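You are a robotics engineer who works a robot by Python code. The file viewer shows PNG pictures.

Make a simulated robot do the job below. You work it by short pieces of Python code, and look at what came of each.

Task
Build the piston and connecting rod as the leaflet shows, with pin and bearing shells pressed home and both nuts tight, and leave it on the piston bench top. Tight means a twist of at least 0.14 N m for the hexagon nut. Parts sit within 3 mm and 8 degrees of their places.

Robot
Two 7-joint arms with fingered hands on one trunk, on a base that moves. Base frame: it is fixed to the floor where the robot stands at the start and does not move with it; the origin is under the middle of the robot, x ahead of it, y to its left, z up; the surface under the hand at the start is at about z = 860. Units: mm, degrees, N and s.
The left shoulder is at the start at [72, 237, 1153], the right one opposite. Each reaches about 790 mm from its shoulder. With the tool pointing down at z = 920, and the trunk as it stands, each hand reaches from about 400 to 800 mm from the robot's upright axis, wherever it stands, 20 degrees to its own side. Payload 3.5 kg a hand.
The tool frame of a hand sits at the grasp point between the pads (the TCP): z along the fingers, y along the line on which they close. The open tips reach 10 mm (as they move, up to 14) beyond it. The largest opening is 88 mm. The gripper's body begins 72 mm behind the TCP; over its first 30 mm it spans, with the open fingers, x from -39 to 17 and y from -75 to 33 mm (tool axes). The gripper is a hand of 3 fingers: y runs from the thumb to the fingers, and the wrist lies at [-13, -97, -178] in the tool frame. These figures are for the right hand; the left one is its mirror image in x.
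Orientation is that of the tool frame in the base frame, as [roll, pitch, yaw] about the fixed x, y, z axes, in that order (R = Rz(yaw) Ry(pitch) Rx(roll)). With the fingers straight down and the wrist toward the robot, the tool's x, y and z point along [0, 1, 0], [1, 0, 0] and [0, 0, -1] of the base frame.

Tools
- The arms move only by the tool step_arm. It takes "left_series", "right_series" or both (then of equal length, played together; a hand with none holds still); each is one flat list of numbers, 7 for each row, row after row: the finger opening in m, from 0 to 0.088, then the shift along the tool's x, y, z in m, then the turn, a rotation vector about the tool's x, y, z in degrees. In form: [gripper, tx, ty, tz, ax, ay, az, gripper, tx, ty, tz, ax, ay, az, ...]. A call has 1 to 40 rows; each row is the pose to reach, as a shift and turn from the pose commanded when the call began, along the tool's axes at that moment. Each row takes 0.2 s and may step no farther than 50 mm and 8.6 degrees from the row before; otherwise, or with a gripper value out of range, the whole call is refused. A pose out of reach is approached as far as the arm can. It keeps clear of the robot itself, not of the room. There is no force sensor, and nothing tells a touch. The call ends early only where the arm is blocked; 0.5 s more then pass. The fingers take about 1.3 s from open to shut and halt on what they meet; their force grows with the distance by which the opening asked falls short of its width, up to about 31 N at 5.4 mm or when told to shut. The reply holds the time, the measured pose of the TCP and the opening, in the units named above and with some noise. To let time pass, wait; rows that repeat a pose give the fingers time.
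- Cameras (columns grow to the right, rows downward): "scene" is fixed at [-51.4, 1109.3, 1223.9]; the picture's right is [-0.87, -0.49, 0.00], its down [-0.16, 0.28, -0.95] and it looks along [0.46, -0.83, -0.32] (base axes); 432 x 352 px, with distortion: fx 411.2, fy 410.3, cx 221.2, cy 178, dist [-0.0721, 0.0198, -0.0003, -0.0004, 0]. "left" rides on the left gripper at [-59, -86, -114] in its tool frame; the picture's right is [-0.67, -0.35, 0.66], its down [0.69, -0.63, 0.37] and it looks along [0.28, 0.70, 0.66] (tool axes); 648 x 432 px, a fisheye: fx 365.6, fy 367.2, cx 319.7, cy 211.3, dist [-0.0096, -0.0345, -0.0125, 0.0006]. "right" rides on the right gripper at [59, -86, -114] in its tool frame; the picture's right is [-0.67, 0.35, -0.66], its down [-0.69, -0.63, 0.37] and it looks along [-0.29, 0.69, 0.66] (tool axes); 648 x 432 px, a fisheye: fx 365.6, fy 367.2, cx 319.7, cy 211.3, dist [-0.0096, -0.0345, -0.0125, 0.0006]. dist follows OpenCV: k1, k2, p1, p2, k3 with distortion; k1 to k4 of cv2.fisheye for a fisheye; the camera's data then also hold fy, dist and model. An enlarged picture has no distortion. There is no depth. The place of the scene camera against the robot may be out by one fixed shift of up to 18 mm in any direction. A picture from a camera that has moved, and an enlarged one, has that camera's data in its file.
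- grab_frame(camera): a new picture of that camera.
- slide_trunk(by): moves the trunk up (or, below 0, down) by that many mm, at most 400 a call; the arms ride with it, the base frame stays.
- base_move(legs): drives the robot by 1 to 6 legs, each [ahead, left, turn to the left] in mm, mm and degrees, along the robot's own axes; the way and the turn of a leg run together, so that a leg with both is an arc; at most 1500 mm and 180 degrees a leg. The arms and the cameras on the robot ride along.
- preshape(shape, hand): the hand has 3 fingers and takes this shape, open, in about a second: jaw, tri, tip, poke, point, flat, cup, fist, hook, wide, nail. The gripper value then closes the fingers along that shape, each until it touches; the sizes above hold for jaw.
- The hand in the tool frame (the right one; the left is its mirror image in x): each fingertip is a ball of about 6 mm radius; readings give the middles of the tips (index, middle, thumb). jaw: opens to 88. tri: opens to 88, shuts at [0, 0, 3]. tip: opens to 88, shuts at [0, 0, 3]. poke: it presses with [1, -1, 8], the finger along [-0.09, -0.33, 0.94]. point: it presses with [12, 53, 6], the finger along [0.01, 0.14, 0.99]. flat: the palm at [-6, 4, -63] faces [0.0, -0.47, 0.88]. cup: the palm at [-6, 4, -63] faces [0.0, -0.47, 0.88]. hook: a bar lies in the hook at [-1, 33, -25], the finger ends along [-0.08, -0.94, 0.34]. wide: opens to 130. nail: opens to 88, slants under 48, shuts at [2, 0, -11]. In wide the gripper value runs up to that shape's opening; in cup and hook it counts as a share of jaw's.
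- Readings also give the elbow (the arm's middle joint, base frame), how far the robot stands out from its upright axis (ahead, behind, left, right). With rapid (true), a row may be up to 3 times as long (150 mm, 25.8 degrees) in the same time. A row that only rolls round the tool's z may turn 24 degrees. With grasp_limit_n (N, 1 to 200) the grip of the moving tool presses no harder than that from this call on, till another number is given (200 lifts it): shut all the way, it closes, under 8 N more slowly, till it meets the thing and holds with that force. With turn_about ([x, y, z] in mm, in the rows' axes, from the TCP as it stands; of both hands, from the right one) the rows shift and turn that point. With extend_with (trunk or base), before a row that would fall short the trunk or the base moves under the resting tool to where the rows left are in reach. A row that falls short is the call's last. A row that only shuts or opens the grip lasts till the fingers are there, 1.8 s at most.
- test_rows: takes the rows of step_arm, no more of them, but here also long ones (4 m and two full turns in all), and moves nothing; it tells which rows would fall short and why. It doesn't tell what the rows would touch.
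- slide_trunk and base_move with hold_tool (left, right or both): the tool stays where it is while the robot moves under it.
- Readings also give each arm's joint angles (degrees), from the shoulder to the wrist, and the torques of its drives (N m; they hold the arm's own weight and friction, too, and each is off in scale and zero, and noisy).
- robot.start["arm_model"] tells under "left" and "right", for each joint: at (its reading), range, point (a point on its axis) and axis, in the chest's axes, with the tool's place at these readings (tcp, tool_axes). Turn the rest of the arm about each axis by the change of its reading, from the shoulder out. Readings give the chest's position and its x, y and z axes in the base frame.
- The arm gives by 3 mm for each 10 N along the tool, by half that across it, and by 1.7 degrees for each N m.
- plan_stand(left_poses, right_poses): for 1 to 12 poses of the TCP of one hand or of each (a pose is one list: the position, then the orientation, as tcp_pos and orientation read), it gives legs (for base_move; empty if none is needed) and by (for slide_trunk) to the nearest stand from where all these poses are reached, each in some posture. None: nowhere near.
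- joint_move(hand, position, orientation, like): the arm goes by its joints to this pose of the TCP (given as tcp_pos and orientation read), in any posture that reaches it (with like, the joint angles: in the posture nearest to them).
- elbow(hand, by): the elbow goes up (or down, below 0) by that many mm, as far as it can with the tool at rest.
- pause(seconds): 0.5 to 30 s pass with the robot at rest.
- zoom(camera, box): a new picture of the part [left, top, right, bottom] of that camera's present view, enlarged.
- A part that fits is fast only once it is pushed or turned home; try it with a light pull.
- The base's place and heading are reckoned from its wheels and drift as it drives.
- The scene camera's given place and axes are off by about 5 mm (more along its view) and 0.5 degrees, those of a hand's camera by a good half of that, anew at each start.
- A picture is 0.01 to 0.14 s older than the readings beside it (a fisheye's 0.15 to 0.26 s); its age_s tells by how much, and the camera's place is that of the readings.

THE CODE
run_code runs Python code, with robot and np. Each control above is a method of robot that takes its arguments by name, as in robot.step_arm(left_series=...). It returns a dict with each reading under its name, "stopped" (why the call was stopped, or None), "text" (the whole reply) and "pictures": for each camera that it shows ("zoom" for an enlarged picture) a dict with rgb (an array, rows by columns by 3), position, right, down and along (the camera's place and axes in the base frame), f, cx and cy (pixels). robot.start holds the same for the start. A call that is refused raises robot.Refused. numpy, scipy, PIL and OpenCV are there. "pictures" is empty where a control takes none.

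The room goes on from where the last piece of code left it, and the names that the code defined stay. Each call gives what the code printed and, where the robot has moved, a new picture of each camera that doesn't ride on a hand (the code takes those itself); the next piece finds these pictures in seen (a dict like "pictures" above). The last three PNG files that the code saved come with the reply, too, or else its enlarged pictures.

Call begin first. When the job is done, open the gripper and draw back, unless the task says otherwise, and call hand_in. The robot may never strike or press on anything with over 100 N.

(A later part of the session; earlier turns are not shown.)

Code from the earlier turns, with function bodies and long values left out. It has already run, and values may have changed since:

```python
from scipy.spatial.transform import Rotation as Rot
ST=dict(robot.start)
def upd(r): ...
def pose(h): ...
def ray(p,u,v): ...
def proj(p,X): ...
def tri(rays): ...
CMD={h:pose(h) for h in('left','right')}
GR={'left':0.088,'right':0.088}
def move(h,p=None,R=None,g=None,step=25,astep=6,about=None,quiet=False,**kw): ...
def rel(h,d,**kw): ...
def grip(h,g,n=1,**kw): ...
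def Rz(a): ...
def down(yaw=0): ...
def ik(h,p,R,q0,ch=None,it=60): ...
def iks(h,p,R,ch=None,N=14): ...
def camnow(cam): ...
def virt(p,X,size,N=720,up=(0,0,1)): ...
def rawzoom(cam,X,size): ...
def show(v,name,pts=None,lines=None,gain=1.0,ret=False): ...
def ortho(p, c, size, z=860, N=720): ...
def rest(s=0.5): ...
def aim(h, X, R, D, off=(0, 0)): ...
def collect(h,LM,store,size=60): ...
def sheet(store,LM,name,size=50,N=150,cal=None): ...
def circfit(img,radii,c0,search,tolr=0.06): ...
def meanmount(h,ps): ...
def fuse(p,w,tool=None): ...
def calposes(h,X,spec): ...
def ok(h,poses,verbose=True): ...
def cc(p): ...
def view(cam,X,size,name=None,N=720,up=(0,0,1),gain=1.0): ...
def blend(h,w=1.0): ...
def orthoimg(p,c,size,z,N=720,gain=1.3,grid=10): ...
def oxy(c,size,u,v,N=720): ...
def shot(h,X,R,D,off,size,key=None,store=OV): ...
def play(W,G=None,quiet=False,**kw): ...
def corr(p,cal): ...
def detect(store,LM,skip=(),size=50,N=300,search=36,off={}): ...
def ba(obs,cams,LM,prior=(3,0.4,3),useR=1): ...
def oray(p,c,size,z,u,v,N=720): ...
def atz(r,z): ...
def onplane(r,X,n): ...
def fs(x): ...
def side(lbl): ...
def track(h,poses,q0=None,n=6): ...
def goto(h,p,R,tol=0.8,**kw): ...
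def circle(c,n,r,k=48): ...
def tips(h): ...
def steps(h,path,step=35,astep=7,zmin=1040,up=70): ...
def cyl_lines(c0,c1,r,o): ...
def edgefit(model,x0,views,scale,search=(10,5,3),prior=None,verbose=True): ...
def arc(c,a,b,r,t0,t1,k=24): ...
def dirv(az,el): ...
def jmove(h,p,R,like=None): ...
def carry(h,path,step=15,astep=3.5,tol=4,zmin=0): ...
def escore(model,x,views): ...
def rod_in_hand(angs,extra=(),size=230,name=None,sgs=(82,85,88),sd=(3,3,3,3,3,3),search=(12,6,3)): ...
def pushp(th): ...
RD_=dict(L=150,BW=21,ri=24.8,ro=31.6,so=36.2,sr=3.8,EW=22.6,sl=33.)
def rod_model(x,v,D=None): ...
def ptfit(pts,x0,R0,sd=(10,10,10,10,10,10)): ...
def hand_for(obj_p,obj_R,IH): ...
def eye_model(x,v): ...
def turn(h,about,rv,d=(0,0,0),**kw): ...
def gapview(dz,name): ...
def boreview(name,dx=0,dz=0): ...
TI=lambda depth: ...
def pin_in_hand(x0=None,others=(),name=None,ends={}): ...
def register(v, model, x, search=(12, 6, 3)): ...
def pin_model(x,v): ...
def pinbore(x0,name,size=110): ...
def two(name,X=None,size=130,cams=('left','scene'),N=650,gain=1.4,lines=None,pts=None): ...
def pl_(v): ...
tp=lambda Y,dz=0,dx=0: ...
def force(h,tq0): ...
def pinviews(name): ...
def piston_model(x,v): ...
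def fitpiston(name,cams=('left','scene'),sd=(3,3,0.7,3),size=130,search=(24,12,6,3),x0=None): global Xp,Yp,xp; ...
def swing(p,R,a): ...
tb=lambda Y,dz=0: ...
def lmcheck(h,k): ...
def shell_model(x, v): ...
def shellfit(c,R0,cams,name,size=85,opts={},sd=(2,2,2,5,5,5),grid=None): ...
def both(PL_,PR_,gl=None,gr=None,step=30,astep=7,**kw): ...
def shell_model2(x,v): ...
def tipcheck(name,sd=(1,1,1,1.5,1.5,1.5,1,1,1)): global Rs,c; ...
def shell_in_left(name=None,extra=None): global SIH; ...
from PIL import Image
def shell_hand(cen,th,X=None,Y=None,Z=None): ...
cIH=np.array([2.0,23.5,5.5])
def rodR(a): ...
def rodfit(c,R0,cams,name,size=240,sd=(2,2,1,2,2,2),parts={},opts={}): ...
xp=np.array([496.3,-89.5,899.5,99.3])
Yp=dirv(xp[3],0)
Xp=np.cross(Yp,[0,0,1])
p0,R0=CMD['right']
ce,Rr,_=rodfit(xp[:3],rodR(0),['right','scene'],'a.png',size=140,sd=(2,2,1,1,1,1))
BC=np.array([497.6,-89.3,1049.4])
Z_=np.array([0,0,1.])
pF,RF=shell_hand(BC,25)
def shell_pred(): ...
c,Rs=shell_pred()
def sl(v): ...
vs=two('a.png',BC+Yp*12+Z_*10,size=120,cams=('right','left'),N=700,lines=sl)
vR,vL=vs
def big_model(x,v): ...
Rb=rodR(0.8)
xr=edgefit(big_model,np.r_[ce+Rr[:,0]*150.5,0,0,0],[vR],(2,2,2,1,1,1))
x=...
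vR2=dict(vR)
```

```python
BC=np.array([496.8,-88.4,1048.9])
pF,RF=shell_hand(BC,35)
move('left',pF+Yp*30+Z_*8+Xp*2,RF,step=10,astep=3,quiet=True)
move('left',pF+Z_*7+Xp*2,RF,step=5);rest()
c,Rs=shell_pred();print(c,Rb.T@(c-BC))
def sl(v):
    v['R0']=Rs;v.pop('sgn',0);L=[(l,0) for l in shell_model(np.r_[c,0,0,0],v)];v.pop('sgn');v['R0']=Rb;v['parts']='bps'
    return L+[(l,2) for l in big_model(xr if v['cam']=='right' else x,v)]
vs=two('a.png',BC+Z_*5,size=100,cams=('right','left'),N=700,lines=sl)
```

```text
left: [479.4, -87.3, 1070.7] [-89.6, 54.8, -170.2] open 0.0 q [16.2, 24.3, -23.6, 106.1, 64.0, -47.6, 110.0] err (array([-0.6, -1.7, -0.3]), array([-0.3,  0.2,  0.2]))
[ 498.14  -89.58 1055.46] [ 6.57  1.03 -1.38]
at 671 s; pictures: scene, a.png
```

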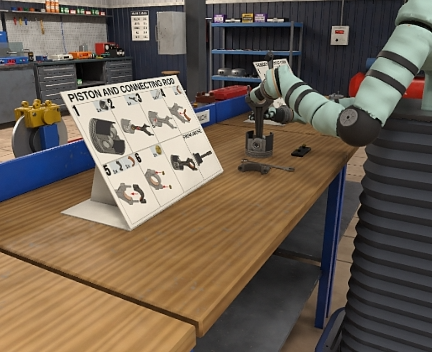

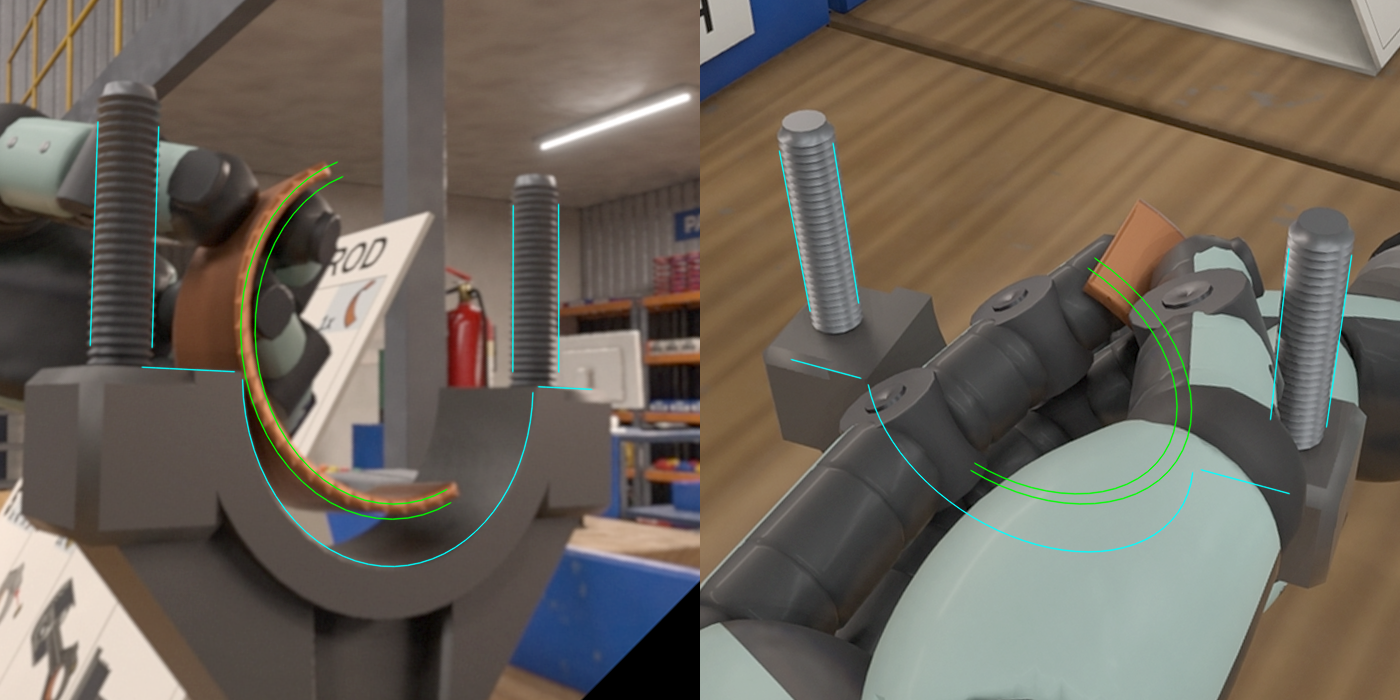

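```python
def relshell(c,Rs,name,cam='right',arc_=(5,175),far=None,sd=(2,2,2,2,2,1),size=100):
    v=view(cam,BC+Z_*0,size,None,N=700);v['R0']=Rb;v['parts']='ops'
    xb=edgefit(big_model,xr,[v],(1,1,1,.5,.5,.5),search=(8,4,3),verbose=False);Lb=big_model(xb,v);v['parts']='bps';Lb=big_model(xb,v)
    v.pop('sgn');v['R0']=Rs;v['arc']=arc_
    if far: v['far']=far
    st=sorted([np.r_[c+Xp*a+Z_*b,0,0,0] for a in np.arange(-3,3.1,.5) for b in np.arange(-3,3.1,.5)],key=lambda y:-escore(shell_model,y,[v]))[0]
    xs=edgefit(shell_model,st,[v],sd,search=(5,3),verbose=False)
    Rbb=Rot.from_rotvec(xb[3:],degrees=True).as_matrix()@Rb
    print('big',xb,'\nshell in rod (up,X,Y)',Rbb.T@(xs[:3]-xb[:3]),'rot',Rbb.T@xs[3:])
    Image.fromarray(show(v,None,lines=[(l,0) for l in shell_model(xs,v)]+[(l,2) for l in Lb],ret=True,gain=1.4)).save(name);return xs,xb,v
xs,xb,v=relshell(c+(xr[:3]-x[:3]),Rs,'a.png',far=('ro',120,175))
print(Rs.T@(proj(v,[c])[0].tolist()+[0]))
```

```text
big [ 498.44  -87.52 1049.4    -0.9     0.62    0.75] 
shell in rod (up,X,Y) [ 7.69 -0.82 -1.54] rot [-1.22  0.51 -0.1 ]
[ 157.89 -374.4   240.18]
at 671 s; pictures: a.png
```

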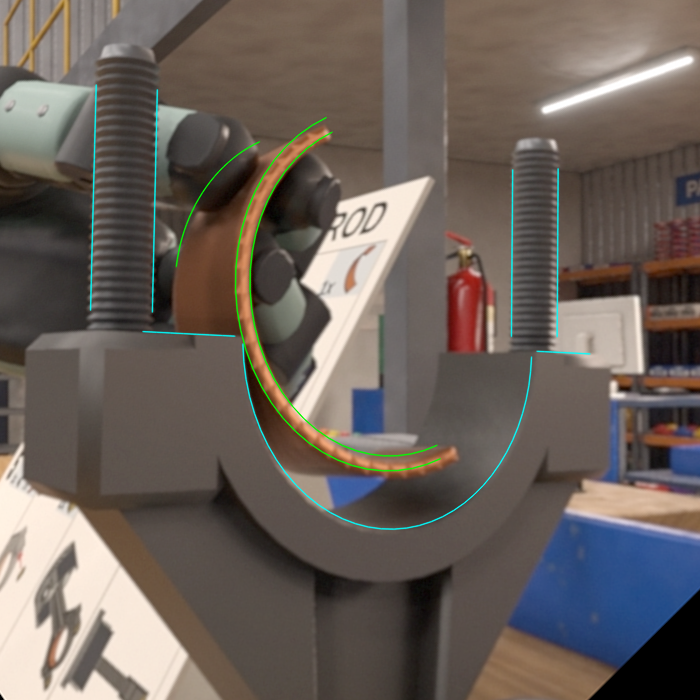

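```python
rel('left',Yp*1.5-Z_*3,step=3,quiet=True);rel('left',-Z_*3-Xp*0.3,step=3);rest()
c,Rs=shell_pred();print(c,Rb.T@(c-BC))
vs=two('a.png',BC+Z_*0,size=100,cams=('right','left'),N=700)
```

```text
left: [479.5, -85.0, 1064.8] [-89.8, 54.8, -170.3] open 0.0 q [15.8, 24.3, -23.8, 105.3, 64.3, -46.5, 108.6] err (array([ 0. , -0.9, -0.2]), array([-0.1,  0.2,  0.2]))
[ 498.32  -87.46 1049.63] [0.75 1.64 0.68]
at 673 s; pictures: scene, a.png
```

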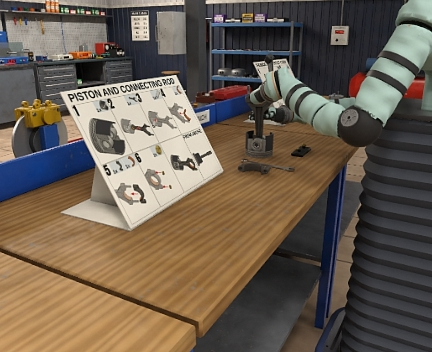

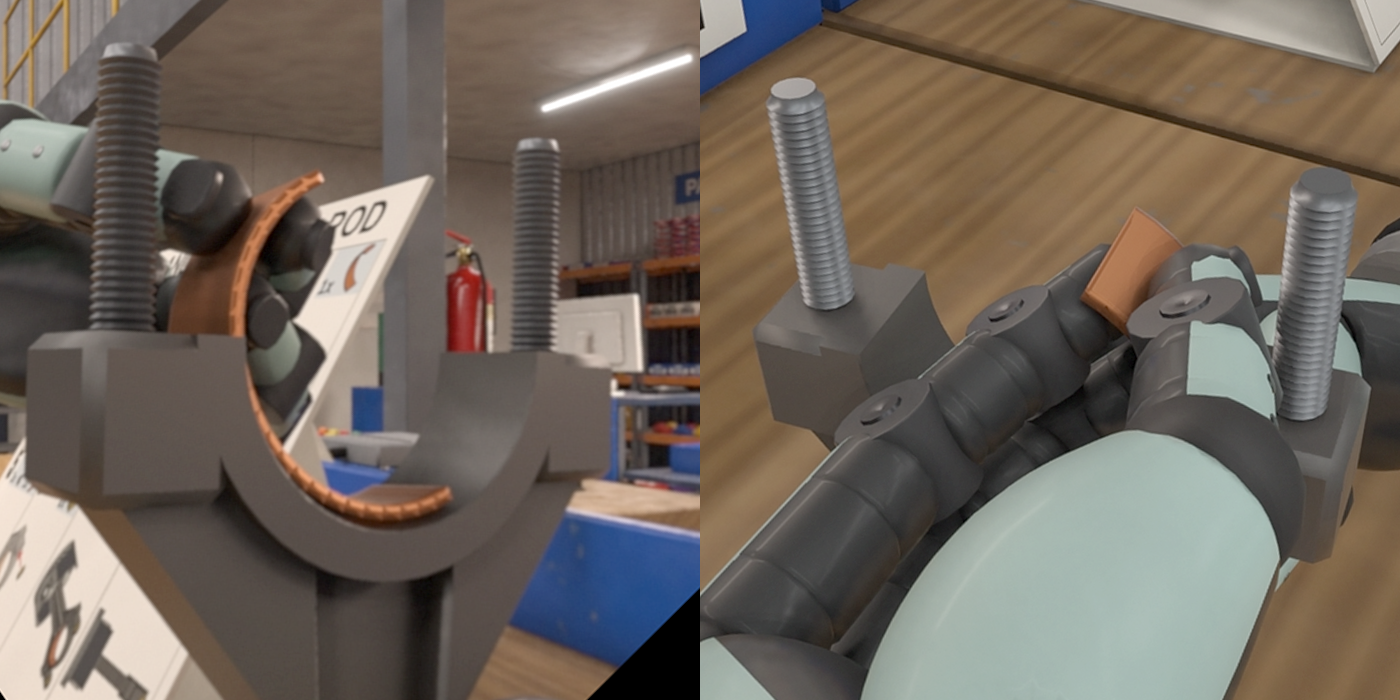

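```python
rel('left',-Z_*0.8,quiet=True)
grip('left',9,3);rest(1)
print(ST['left_fingertips'])
vs=two('a.png',BC+Z_*0,size=100,cams=('right','left'),N=700)
```

```text
left: [478.8, -84.4, 1064.5] [-89.8, 54.8, -170.3] open 10.1 q [15.8, 24.4, -23.9, 105.1, 64.4, -46.3, 108.3] err (array([-0.7, -0.3,  0.3]), array([-0.1,  0.2,  0.2]))
[[-4.4, 10.1, 3.6], [8.8, 9.8, 2.6], [1.5, -10.9, 2.4]]
at 677 s; pictures: scene, a.png
```

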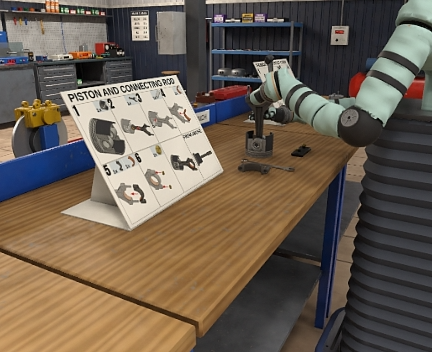

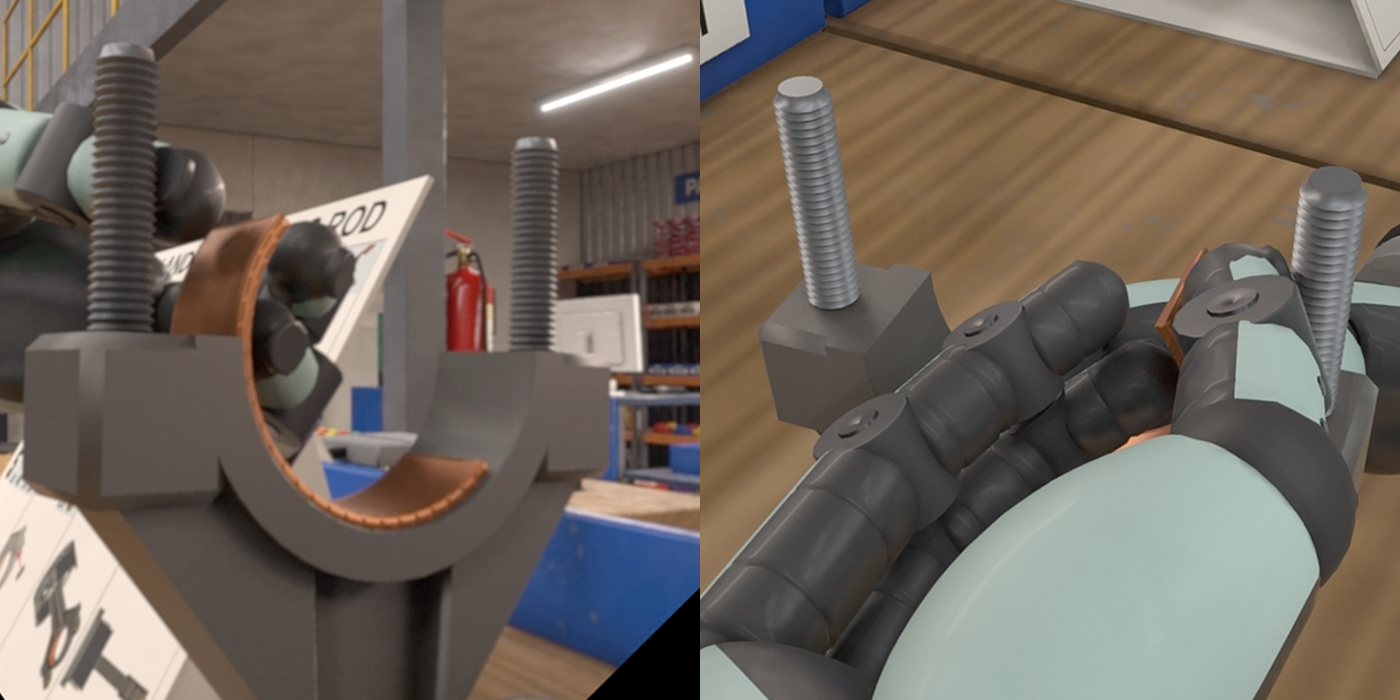

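```python
rel('left',Xp*2.5+Z_*2,quiet=True);rel('left',Yp*20+Z_*2,step=5,quiet=True);rel('left',Yp*45+Z_*25,step=15);rest()
vs=two('a.png',BC+Z_*0,size=100,cams=('right','left'),N=700)
# poke pose: finger from +Y, 40 deg from the vertical
def pokeR(tilt): return Rot.from_rotvec(np.cross([0,0,-1.],-Yp)*tilt,degrees=True).as_matrix()@down(xp[3]-180)
fbL=np.array([-2.3,1.0,3.2])
for tl in(0,20,40):
    R=pokeR(tl);pa=[(BC+Yp*60+Z_*70,R),(BC+Z_*40,R),(BC-Z_*16,R)];print(tl,ok('left',pa));track('left',pa)
R=down(xp[3]-90);pa=[(BC+Yp*60+Z_*70,R),(BC+Z_*40,R),(BC-Z_*16,R)];print(ok('left',pa));track('left',pa)
```

```text
left: [471.9, -20.5, 1092.7] [-89.8, 54.7, -170.3] open 10.2 q [13.8, 35.5, -19.1, 110.7, 76.3, -47.3, 107.2] err (array([ 0.5, -0.9, -0.5]), array([-0.2,  0.3,  0.2]))
0 True
   left [ 487.  -29. 1119.] [ 54.  38. -34.  89. 113. -97.  -4.] 0.0 elbow [ 273.  240. 1204.] wrist [ 484.   68. 1297.]
   left [ 497.  -88. 1089.] [ 57.  30. -39.  82. 105. -91.  -6.] 0.0 elbow [ 288.  197. 1195.] wrist [ 494.    9. 1267.]
   left [ 497.  -88. 1033.] [ 52.  27. -40.  79. 100. -86. -13.] 0.0 elbow [ 274.  189. 1167.] wrist [ 494.    9. 1211.]
20 True
   left [ 487.  -29. 1119.] [ 41.  30. -15.  90. 114. -94. -17.] 0.0 elbow [ 235.  230. 1137.] wrist [ 475.  123. 1253.]
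   left [ 497.  -88. 1089.] [ 42.  23. -20.  85. 105. -88. -20.] 0.0 elbow [ 245.  189. 1127.] wrist [ 485.   63. 1223.]
   left [ 497.  -88. 1033.] [ 38.  20. -20.  80. 102. -85. -30.] 0.0 elbow [ 229.  179. 1107.] wrist [ 485.   63. 1167.]
40 True
   left [ 487.  -29. 1119.] [ 32.  20.  -1.  87. 120. -95. -31.] 0.0 elbow [ 203.  194. 1090.] wrist [ 469.  159. 1193.]
   left [ 497.  -88. 1089.] [ 34.  14.  -6.  82. 113. -88. -37.] 0.0 elbow [ 209.  159. 1084.] wrist [ 479.  100. 1163.]
   left [ 497.  -88. 1033.] [ 31.  11.  -5.  74. 112. -87. -47.] 0.0 elbow [ 198.  148. 1074.] wrist [ 479.  100. 1107.]
True
   left [ 487.  -29. 1119.] [  73.   45.  -67.  109.   81. -108.  121.] 0.0 elbow [ 300.  241. 1293.] wrist [ 389.  -32. 1297.]
   left [ 497.  -88. 1089.] [  77.   34.  -74.  100.   78. -105.  124.] 0.0 elbow [ 320.  184. 1288.] wrist [ 399.  -92. 1267.]
   left [ 497.  -88. 1033.] [  68.   31.  -73.   96.   68. -103.  122.] 0.0 elbow [ 310.  180. 1238.] wrist [ 399.  -92. 1211.]
at 680 s; pictures: scene, a.png
```

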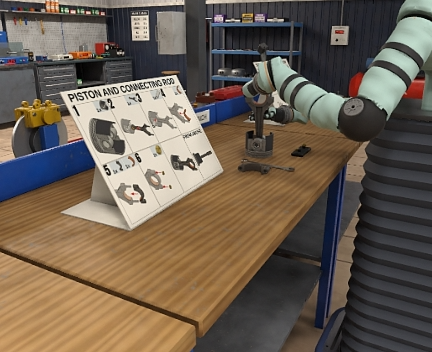

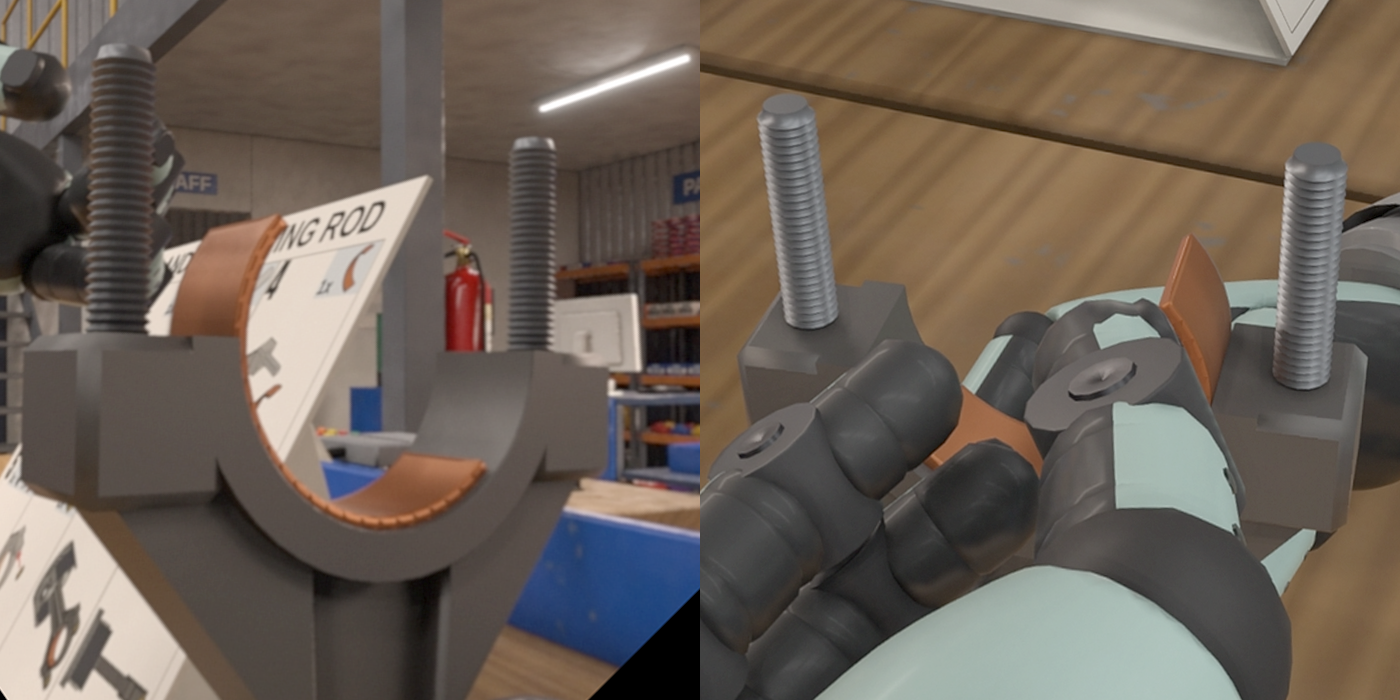

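```python
Rk=pokeR(19)
move('left',BC+Yp*60+Z_*80,Rk,step=25,astep=7)
upd(robot.preshape(shape='poke',hand='left'));rest();GR['left']=0.0
fbL=np.array(ST['left_fingertips'])[0];print(fbL)
def ballto(b,R=None,**kw):
    R=Rk if R is None else R
    return move('left',np.array(b)-R@fbL,R,**kw)
ballto(BC+Z_*50,quiet=True);ballto(BC+Z_*10,step=10,quiet=True);ballto(BC-Z_*12-Xp*2,step=6);rest()
print(Rb.T@(tips('left')[0]-BC),ST['left_elbow'])
vs=two('a.png',BC+Z_*5,size=110,cams=('right','left','scene'),N=560,pts=[tips('left')[0]])
```

```text
left: [487.9, -31.4, 1128.5] [160.9, 0.4, 9.5] open 10.2 q [43.1, 35.2, -20.8, 91.7, 115.8, -89.0, -16.2] err (array([ 0.8, -2.2, -0.4]), array([-0.2,  0.4,  0.2]))
[-1.9  0.7  3. ]
left: [495.8, -87.8, 1040.0] [160.8, 0.1, 9.5] open 0.0 q [40.0, 24.0, -25.6, 82.1, 103.8, -80.4, -27.4] err (array([-0.6, -1. ,  0.5]), array([-0.2,  0.1,  0.2]))
[-11.69  -2.83  -0.78] [237.5, 196.3, 1118.8]
at 691 s; pictures: scene, a.png
```

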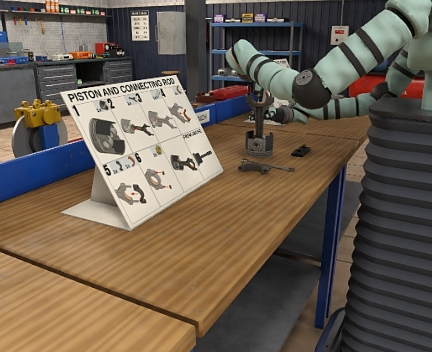

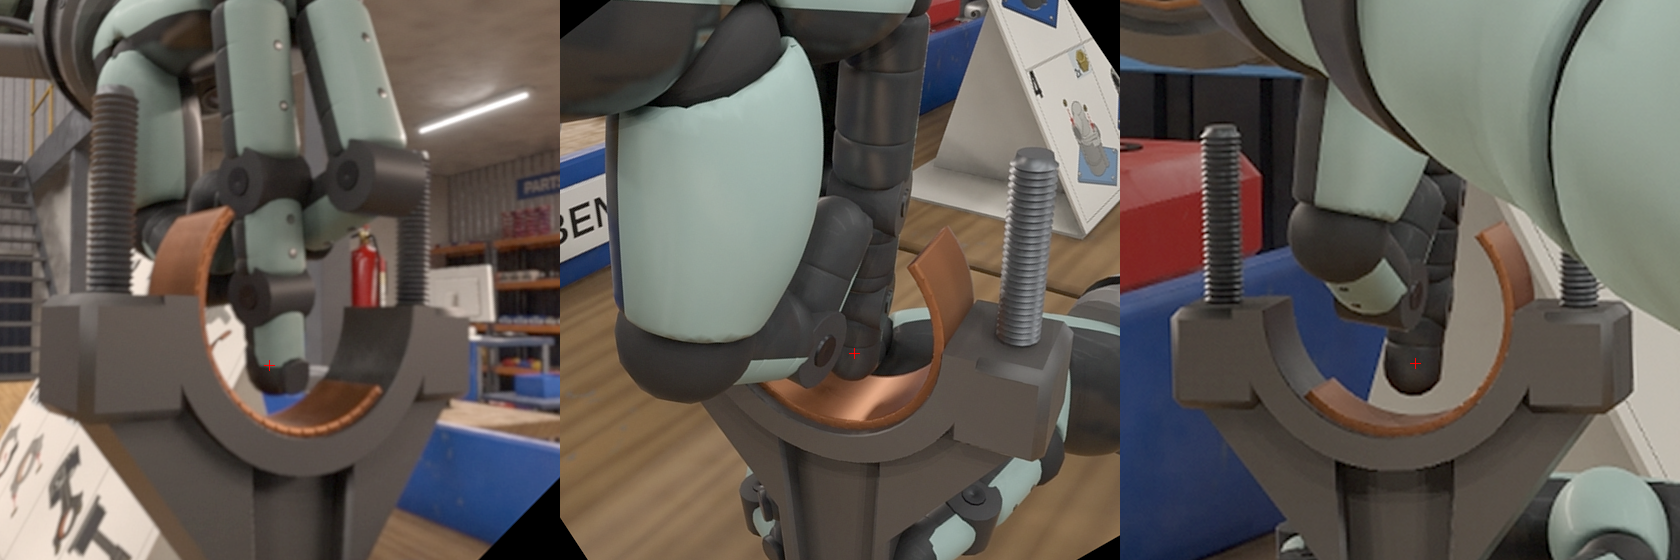

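```python
def bpt(x,r,y=0.8): return BC+Xp*x-Z_*np.sqrt(r*r-x*x)+Yp*y
def stroke(x0,x1,r=19.3,y=0.8):
    W=[bpt(x0,13,y),bpt(x0,16,y),bpt(x0,r,y),bpt(x0,r,y)]+[bpt(x,r,y) for x in np.linspace(x0,x1,max(2,int(abs(x1-x0)/1.5)+1))[1:]]+[bpt(x1,r,y)]*2+[bpt(x1,16,y),bpt(x1,13,y)]
    play({'left':[(b-Rk@fbL,Rk) for b in W]});rest()
stroke(-4.5,5)
vs=two('a.png',BC+Z_*0,size=100,cams=('right','left','scene'),N=560)
```

```text
left: [502.4, -87.1, 1038.5] [160.8, 0.1, 9.5] open 0.0 q [41.0, 23.8, -25.4, 80.0, 104.5, -80.6, -28.5] err (array([-0.8, -2.2, -1. ]), array([-0.2,  0.1,  0.2]))
at 695 s; pictures: scene, a.png
```

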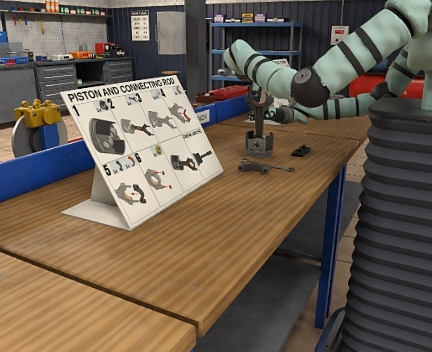

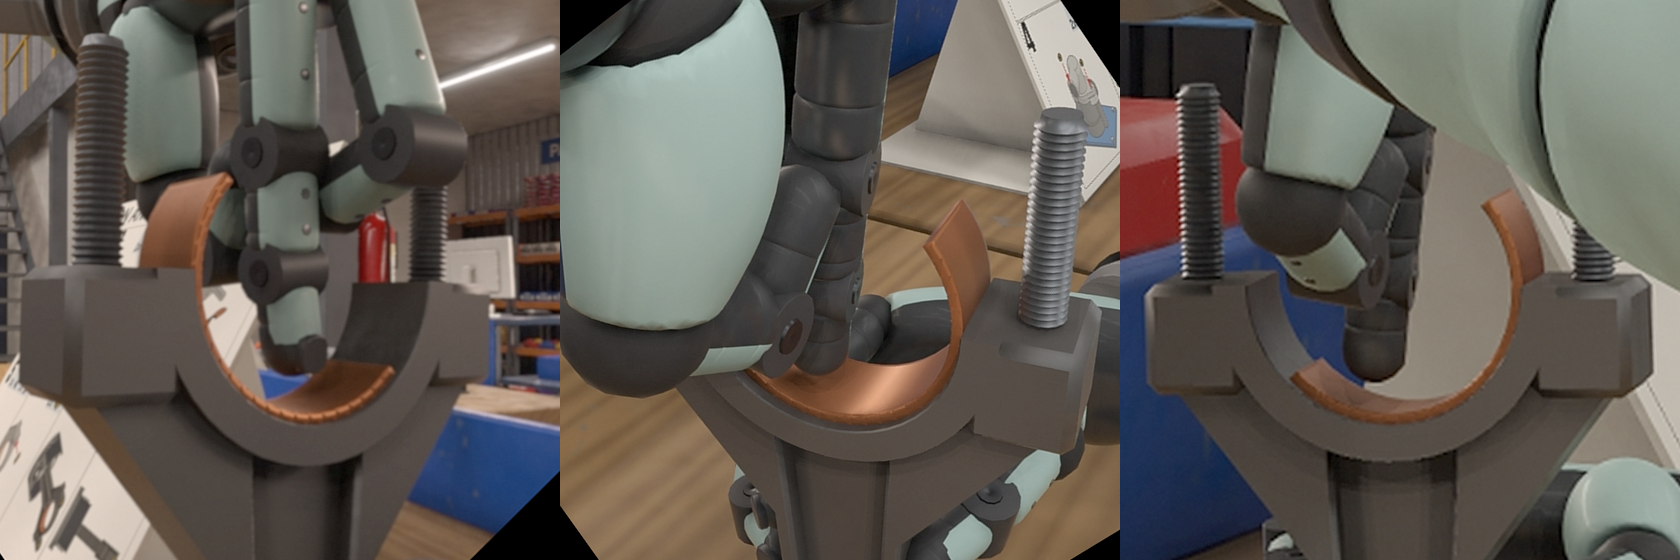

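```python
ballto(bpt(-4.5,13),quiet=True);rest();tq0=np.array(ST['left_joint torques'])
ballto(bpt(-4.5,20),step=3,quiet=True);rest()
print(Rb.T@(tips('left')[0]-BC),ST['left_fingertips'][0],force('left',tq0))
vs=two('a.png',BC+Z_*0,size=100,cams=('right','left','scene'),N=560)
play({'left':[(bpt(x,20)-Rk@fbL,Rk) for x in np.linspace(-4.5,6,8)[1:]]},quiet=True);rest()
print(Rb.T@(tips('left')[0]-BC),ST['left_fingertips'][0],force('left',tq0))
vs=two('b.png',BC+Z_*0,size=100,cams=('right','left','scene'),N=560)
```

```text
[-16.71  -4.     1.77] [-1.3, -1.0, 1.4] [ 1.56 -1.18 -5.84]
[-17.95   5.64  -2.83] [-2.5, 1.2, 3.1] [ 2.52 -0.7  -2.98]
at 700 s; pictures: scene, a.png, b.png
```

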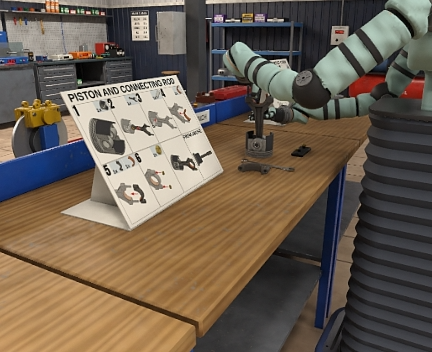

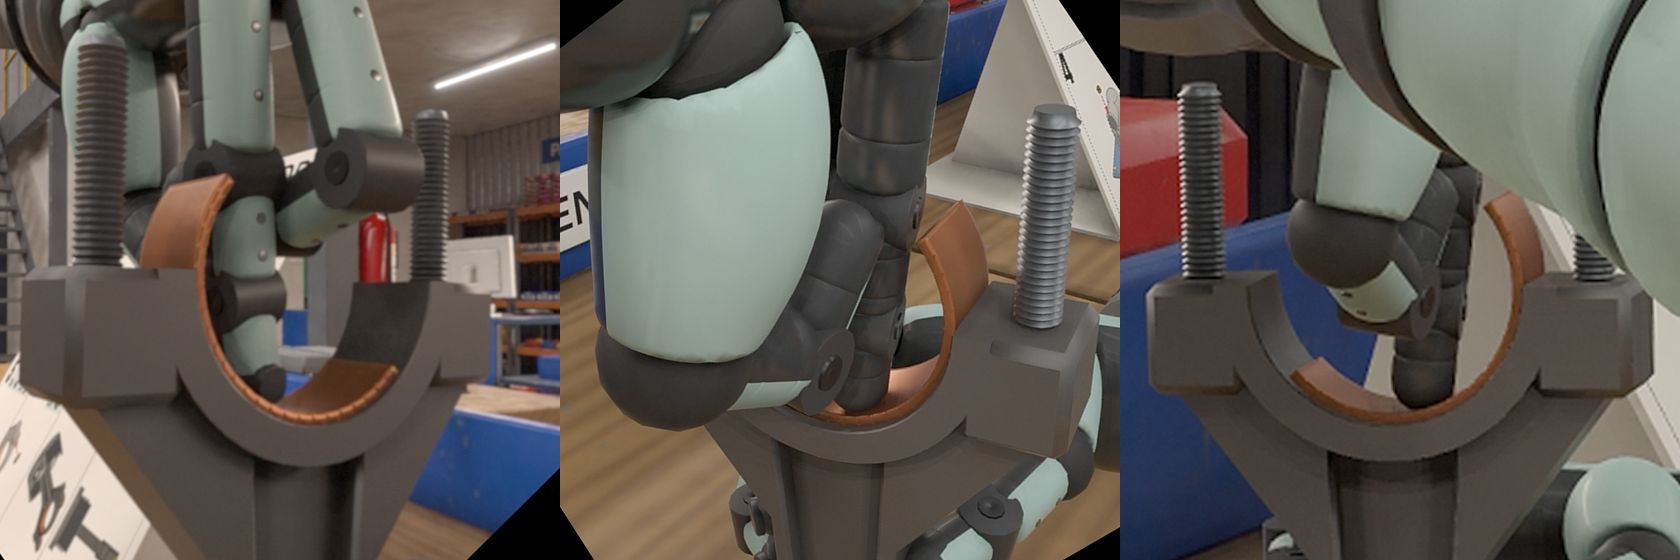

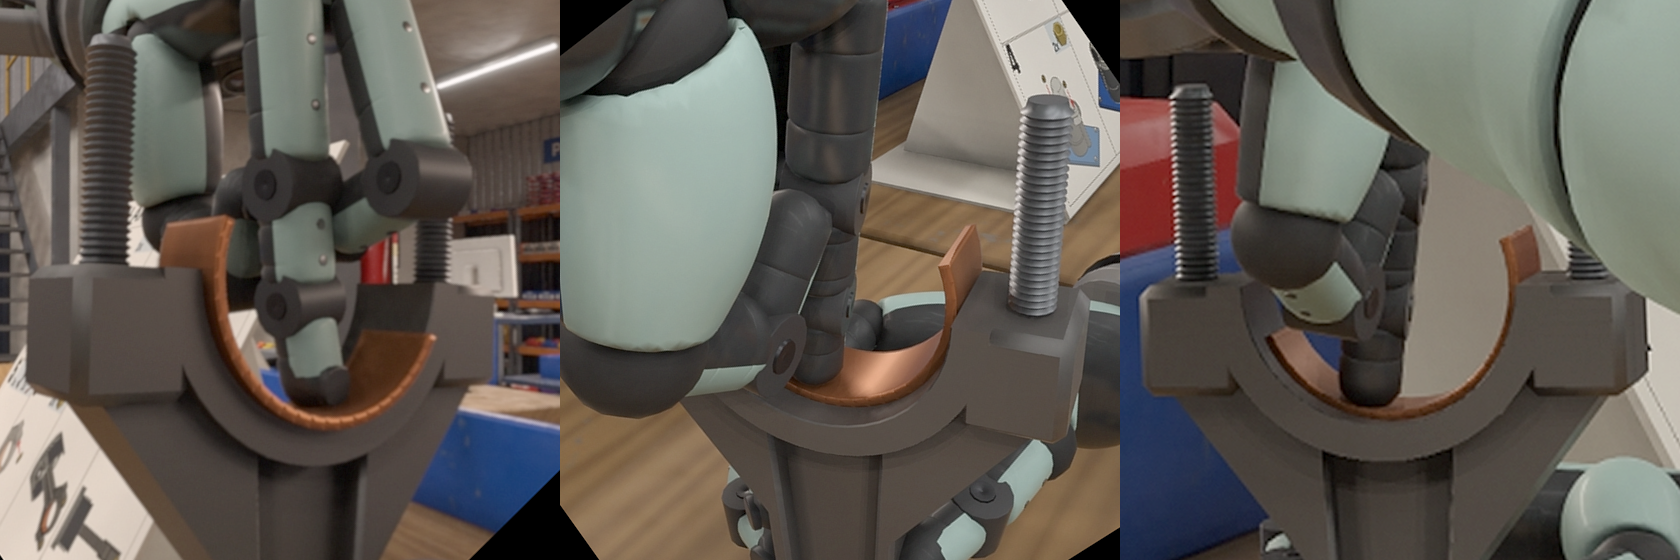

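```python
rel('left',Yp*4.5-Z_*0.3,step=1.2,quiet=True);rest()
print(Rb.T@(tips('left')[0]-BC),ST['left_fingertips'][0],force('left',tq0))
vs=two('a.png',BC+Z_*0,size=100,cams=('right','left','scene'),N=560)
```

```text
[-19.43   5.89  -0.77] [-1.2, 3.5, 4.3] [ 3.03  1.04 -3.83]
at 702 s; pictures: scene, a.png
```

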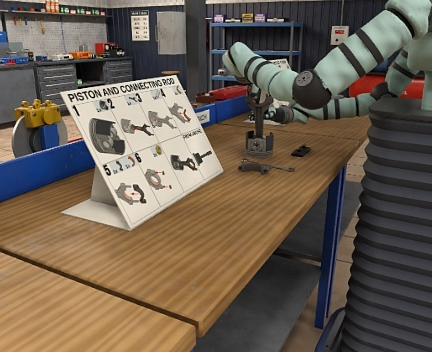

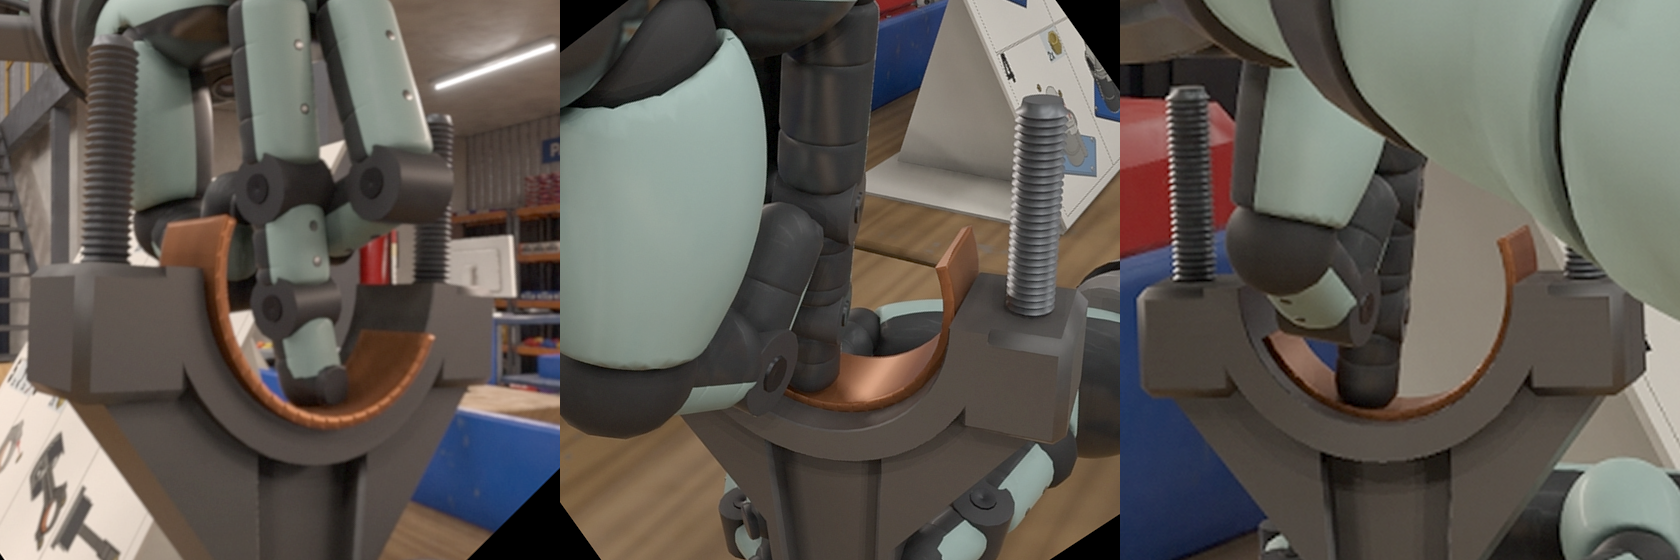

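```python
rel('left',Yp*3.5,step=1.0,quiet=True);rest()
print(Rb.T@(tips('left')[0]-BC),ST['left_fingertips'][0],force('left',tq0))
vs=two('a.png',BC+Z_*0,size=100,cams=('right','left','scene'),N=560)
```

```text
[-17.98   5.7    3.86] [-1.3, 3.4, 4.1] [ 1.7   1.61 -3.79]
at 703 s; pictures: scene, a.png
```

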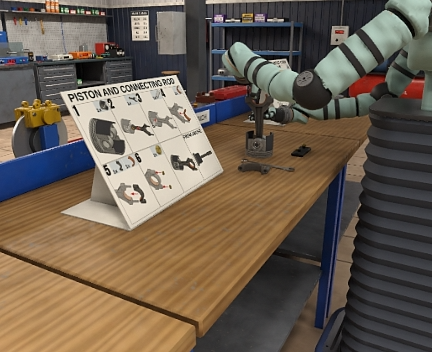

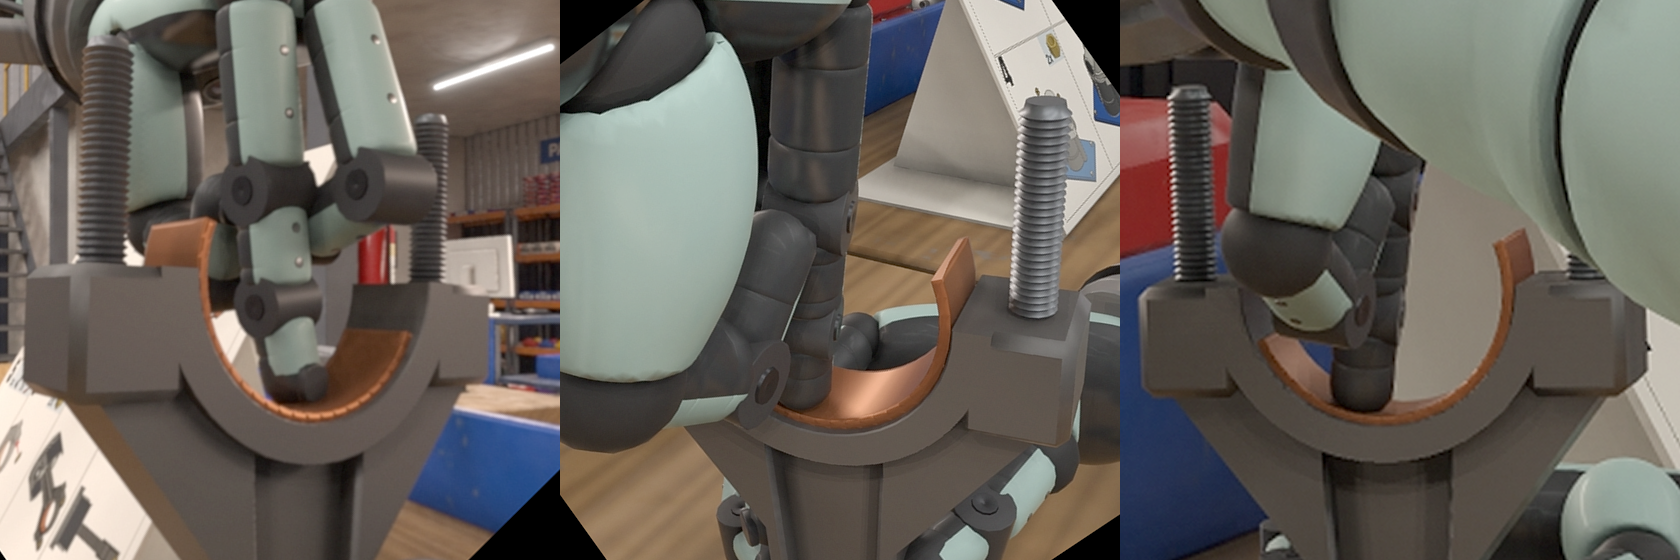

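```python
rel('left',-Yp*3,step=1.5,quiet=True);rest();print(ST['left_fingertips'][0])
rel('left',Z_*6,step=2,quiet=True)
ballto(bpt(-3,13,1.5),quiet=True);rest();tq0=np.array(ST['left_joint torques'])
ballto(bpt(-3,20,1.5),step=3,quiet=True);rest()
print(Rb.T@(tips('left')[0]-BC),ST['left_fingertips'][0],force('left',tq0))
vs=two('a.png',BC+Z_*0,size=100,cams=('right','left','scene'),N=560)
```

```text
[-2.1, 2.6, 3.8]
[-16.72  -3.53   0.08] [-2.1, 0.4, 1.6] [ 0.68 -0.3  -5.37]
at 708 s; pictures: scene, a.png
```

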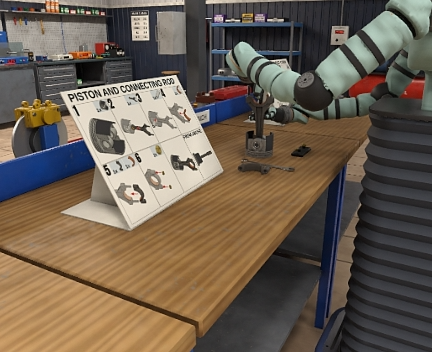

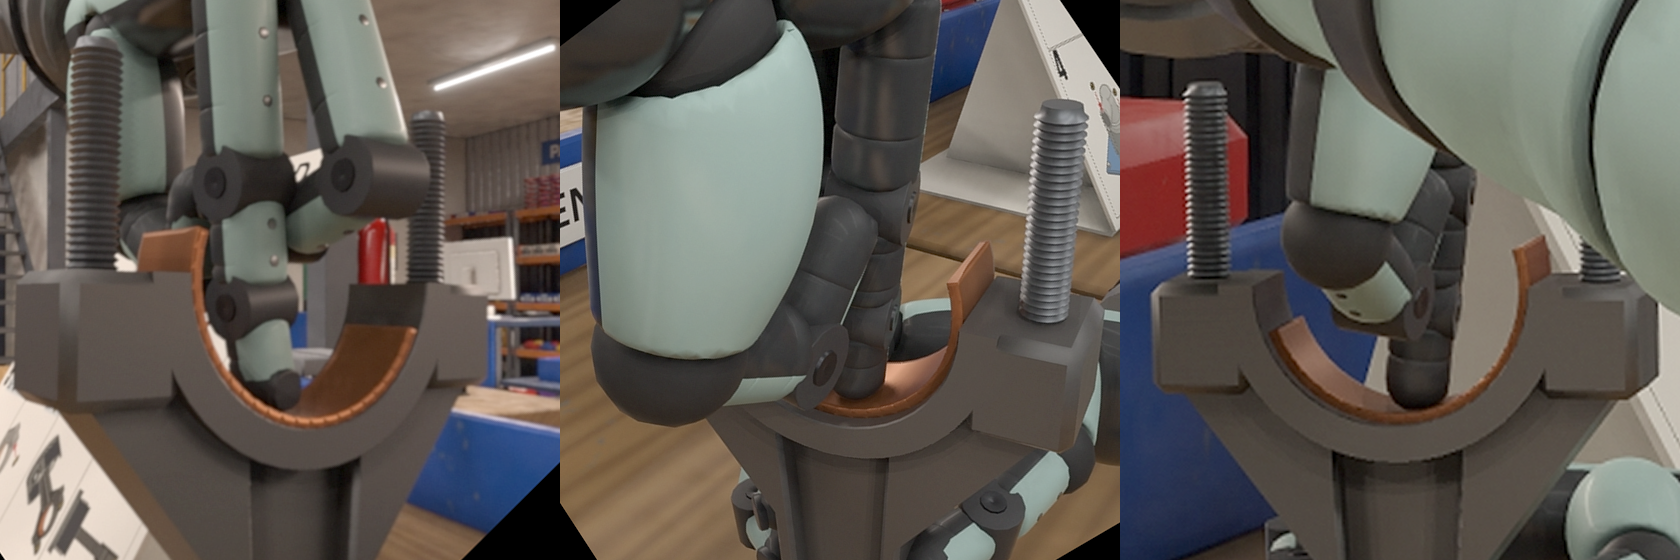

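```python
play({'left':[(bpt(x,20,1.5+min(3,(x+3)*0.7))-Rk@fbL,Rk) for x in np.linspace(-3,4,8)[1:]]},quiet=True);rest()
print(Rb.T@(tips('left')[0]-BC),ST['left_fingertips'][0],force('left',tq0))
vs=two('a.png',BC+Z_*0,size=100,cams=('right','left','scene'),N=560)
```

```text
[-17.14   3.01   2.79] [-1.8, 0.2, 2.5] [ 4.12  1.11 -6.82]
at 710 s; pictures: scene, a.png
```

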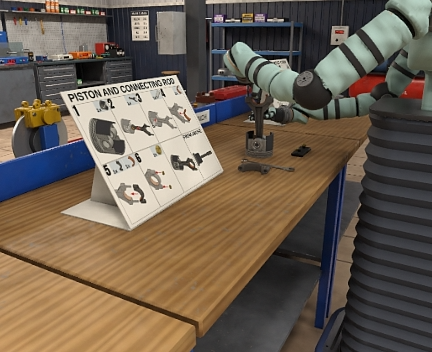

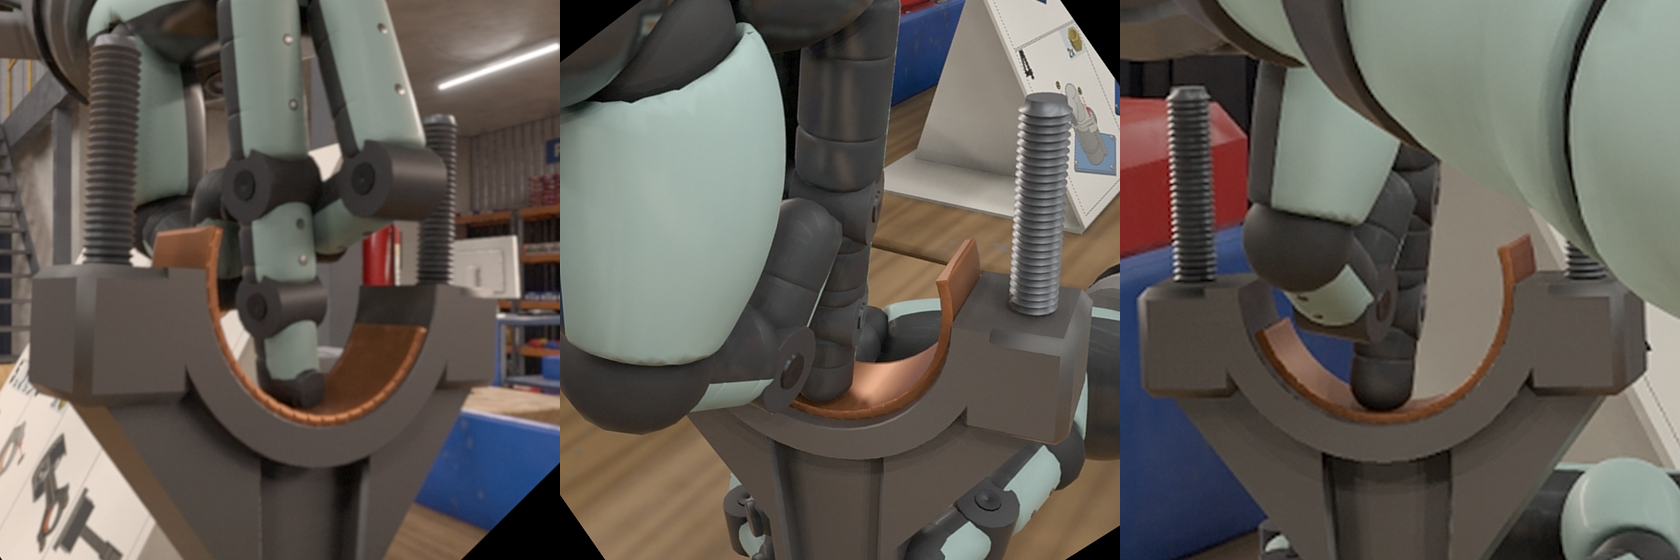

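```python
ballto(bpt(0,19.5,2.5),step=2,quiet=True);rel('left',Z_*8,step=2.5,quiet=True)
Rk2=Rot.from_rotvec(Yp*16,degrees=True).as_matrix()@Rk
ballto(BC+Z_*18+Yp*1.2-Xp*3,step=8,quiet=True)
ballto(BC+Z_*18+Yp*1.2-Xp*22.5,Rk2,step=5,astep=3,quiet=True);rest()
print(Rb.T@(tips('left')[0]-BC),ST['left_fingertips'][0])
vs=two('a.png',BC+Z_*5,size=100,cams=('right','left','scene'),N=560)
```

```text
[ 18.67 -22.48   3.78] [-2.2, -3.3, 1.2]
at 716 s; pictures: scene, a.png
```

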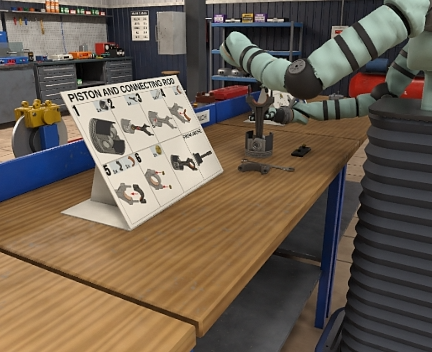

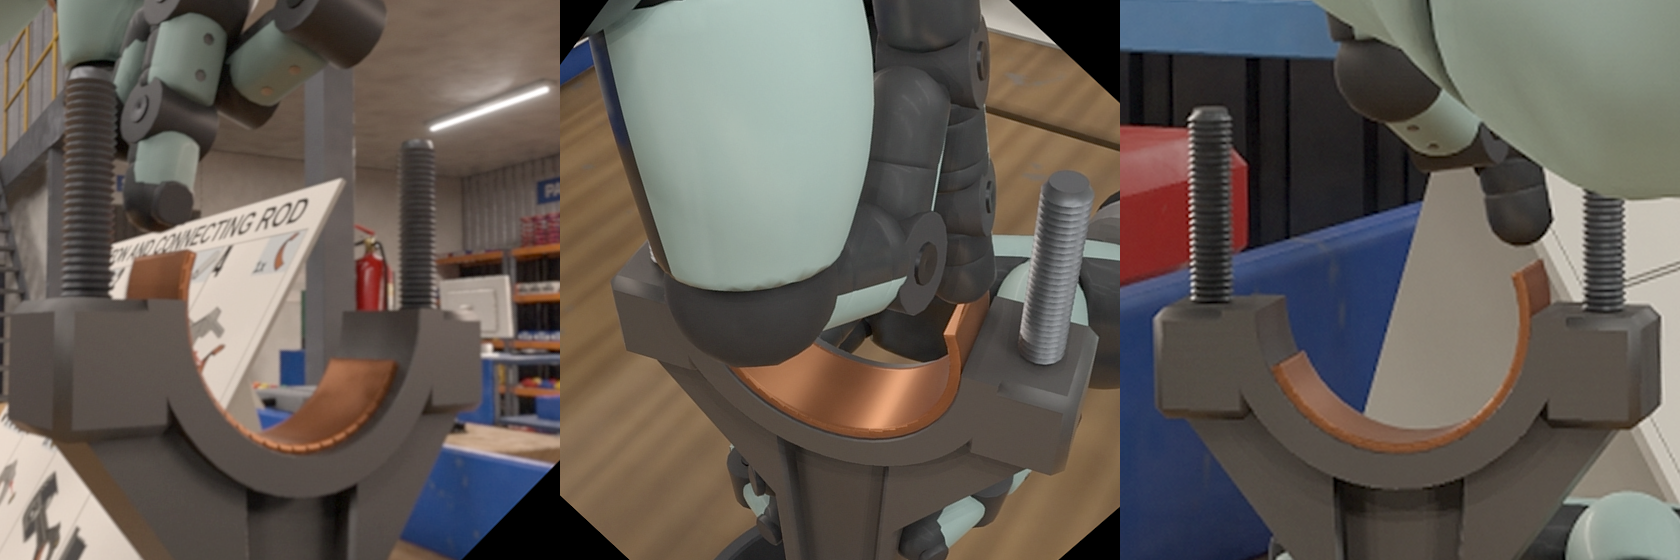

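```python
fbL=np.array(ST['left_fingertips'])[0]
ballto(BC+Z_*17+Yp*2.8-Xp*23,Rk2,step=3,quiet=True)
ballto(BC+Z_*10.5+Yp*2.3-Xp*24,Rk2,step=1.5,quiet=True);rest()
print(Rb.T@(tips('left')[0]-BC),ST['left_fingertips'][0])
vs=two('a.png',BC+Z_*0,size=100,cams=('right','left','scene'),N=560)
```

```text
[ 10.14 -24.51   1.8 ] [-2.2, -3.3, 1.2]
at 719 s; pictures: scene, a.png
```

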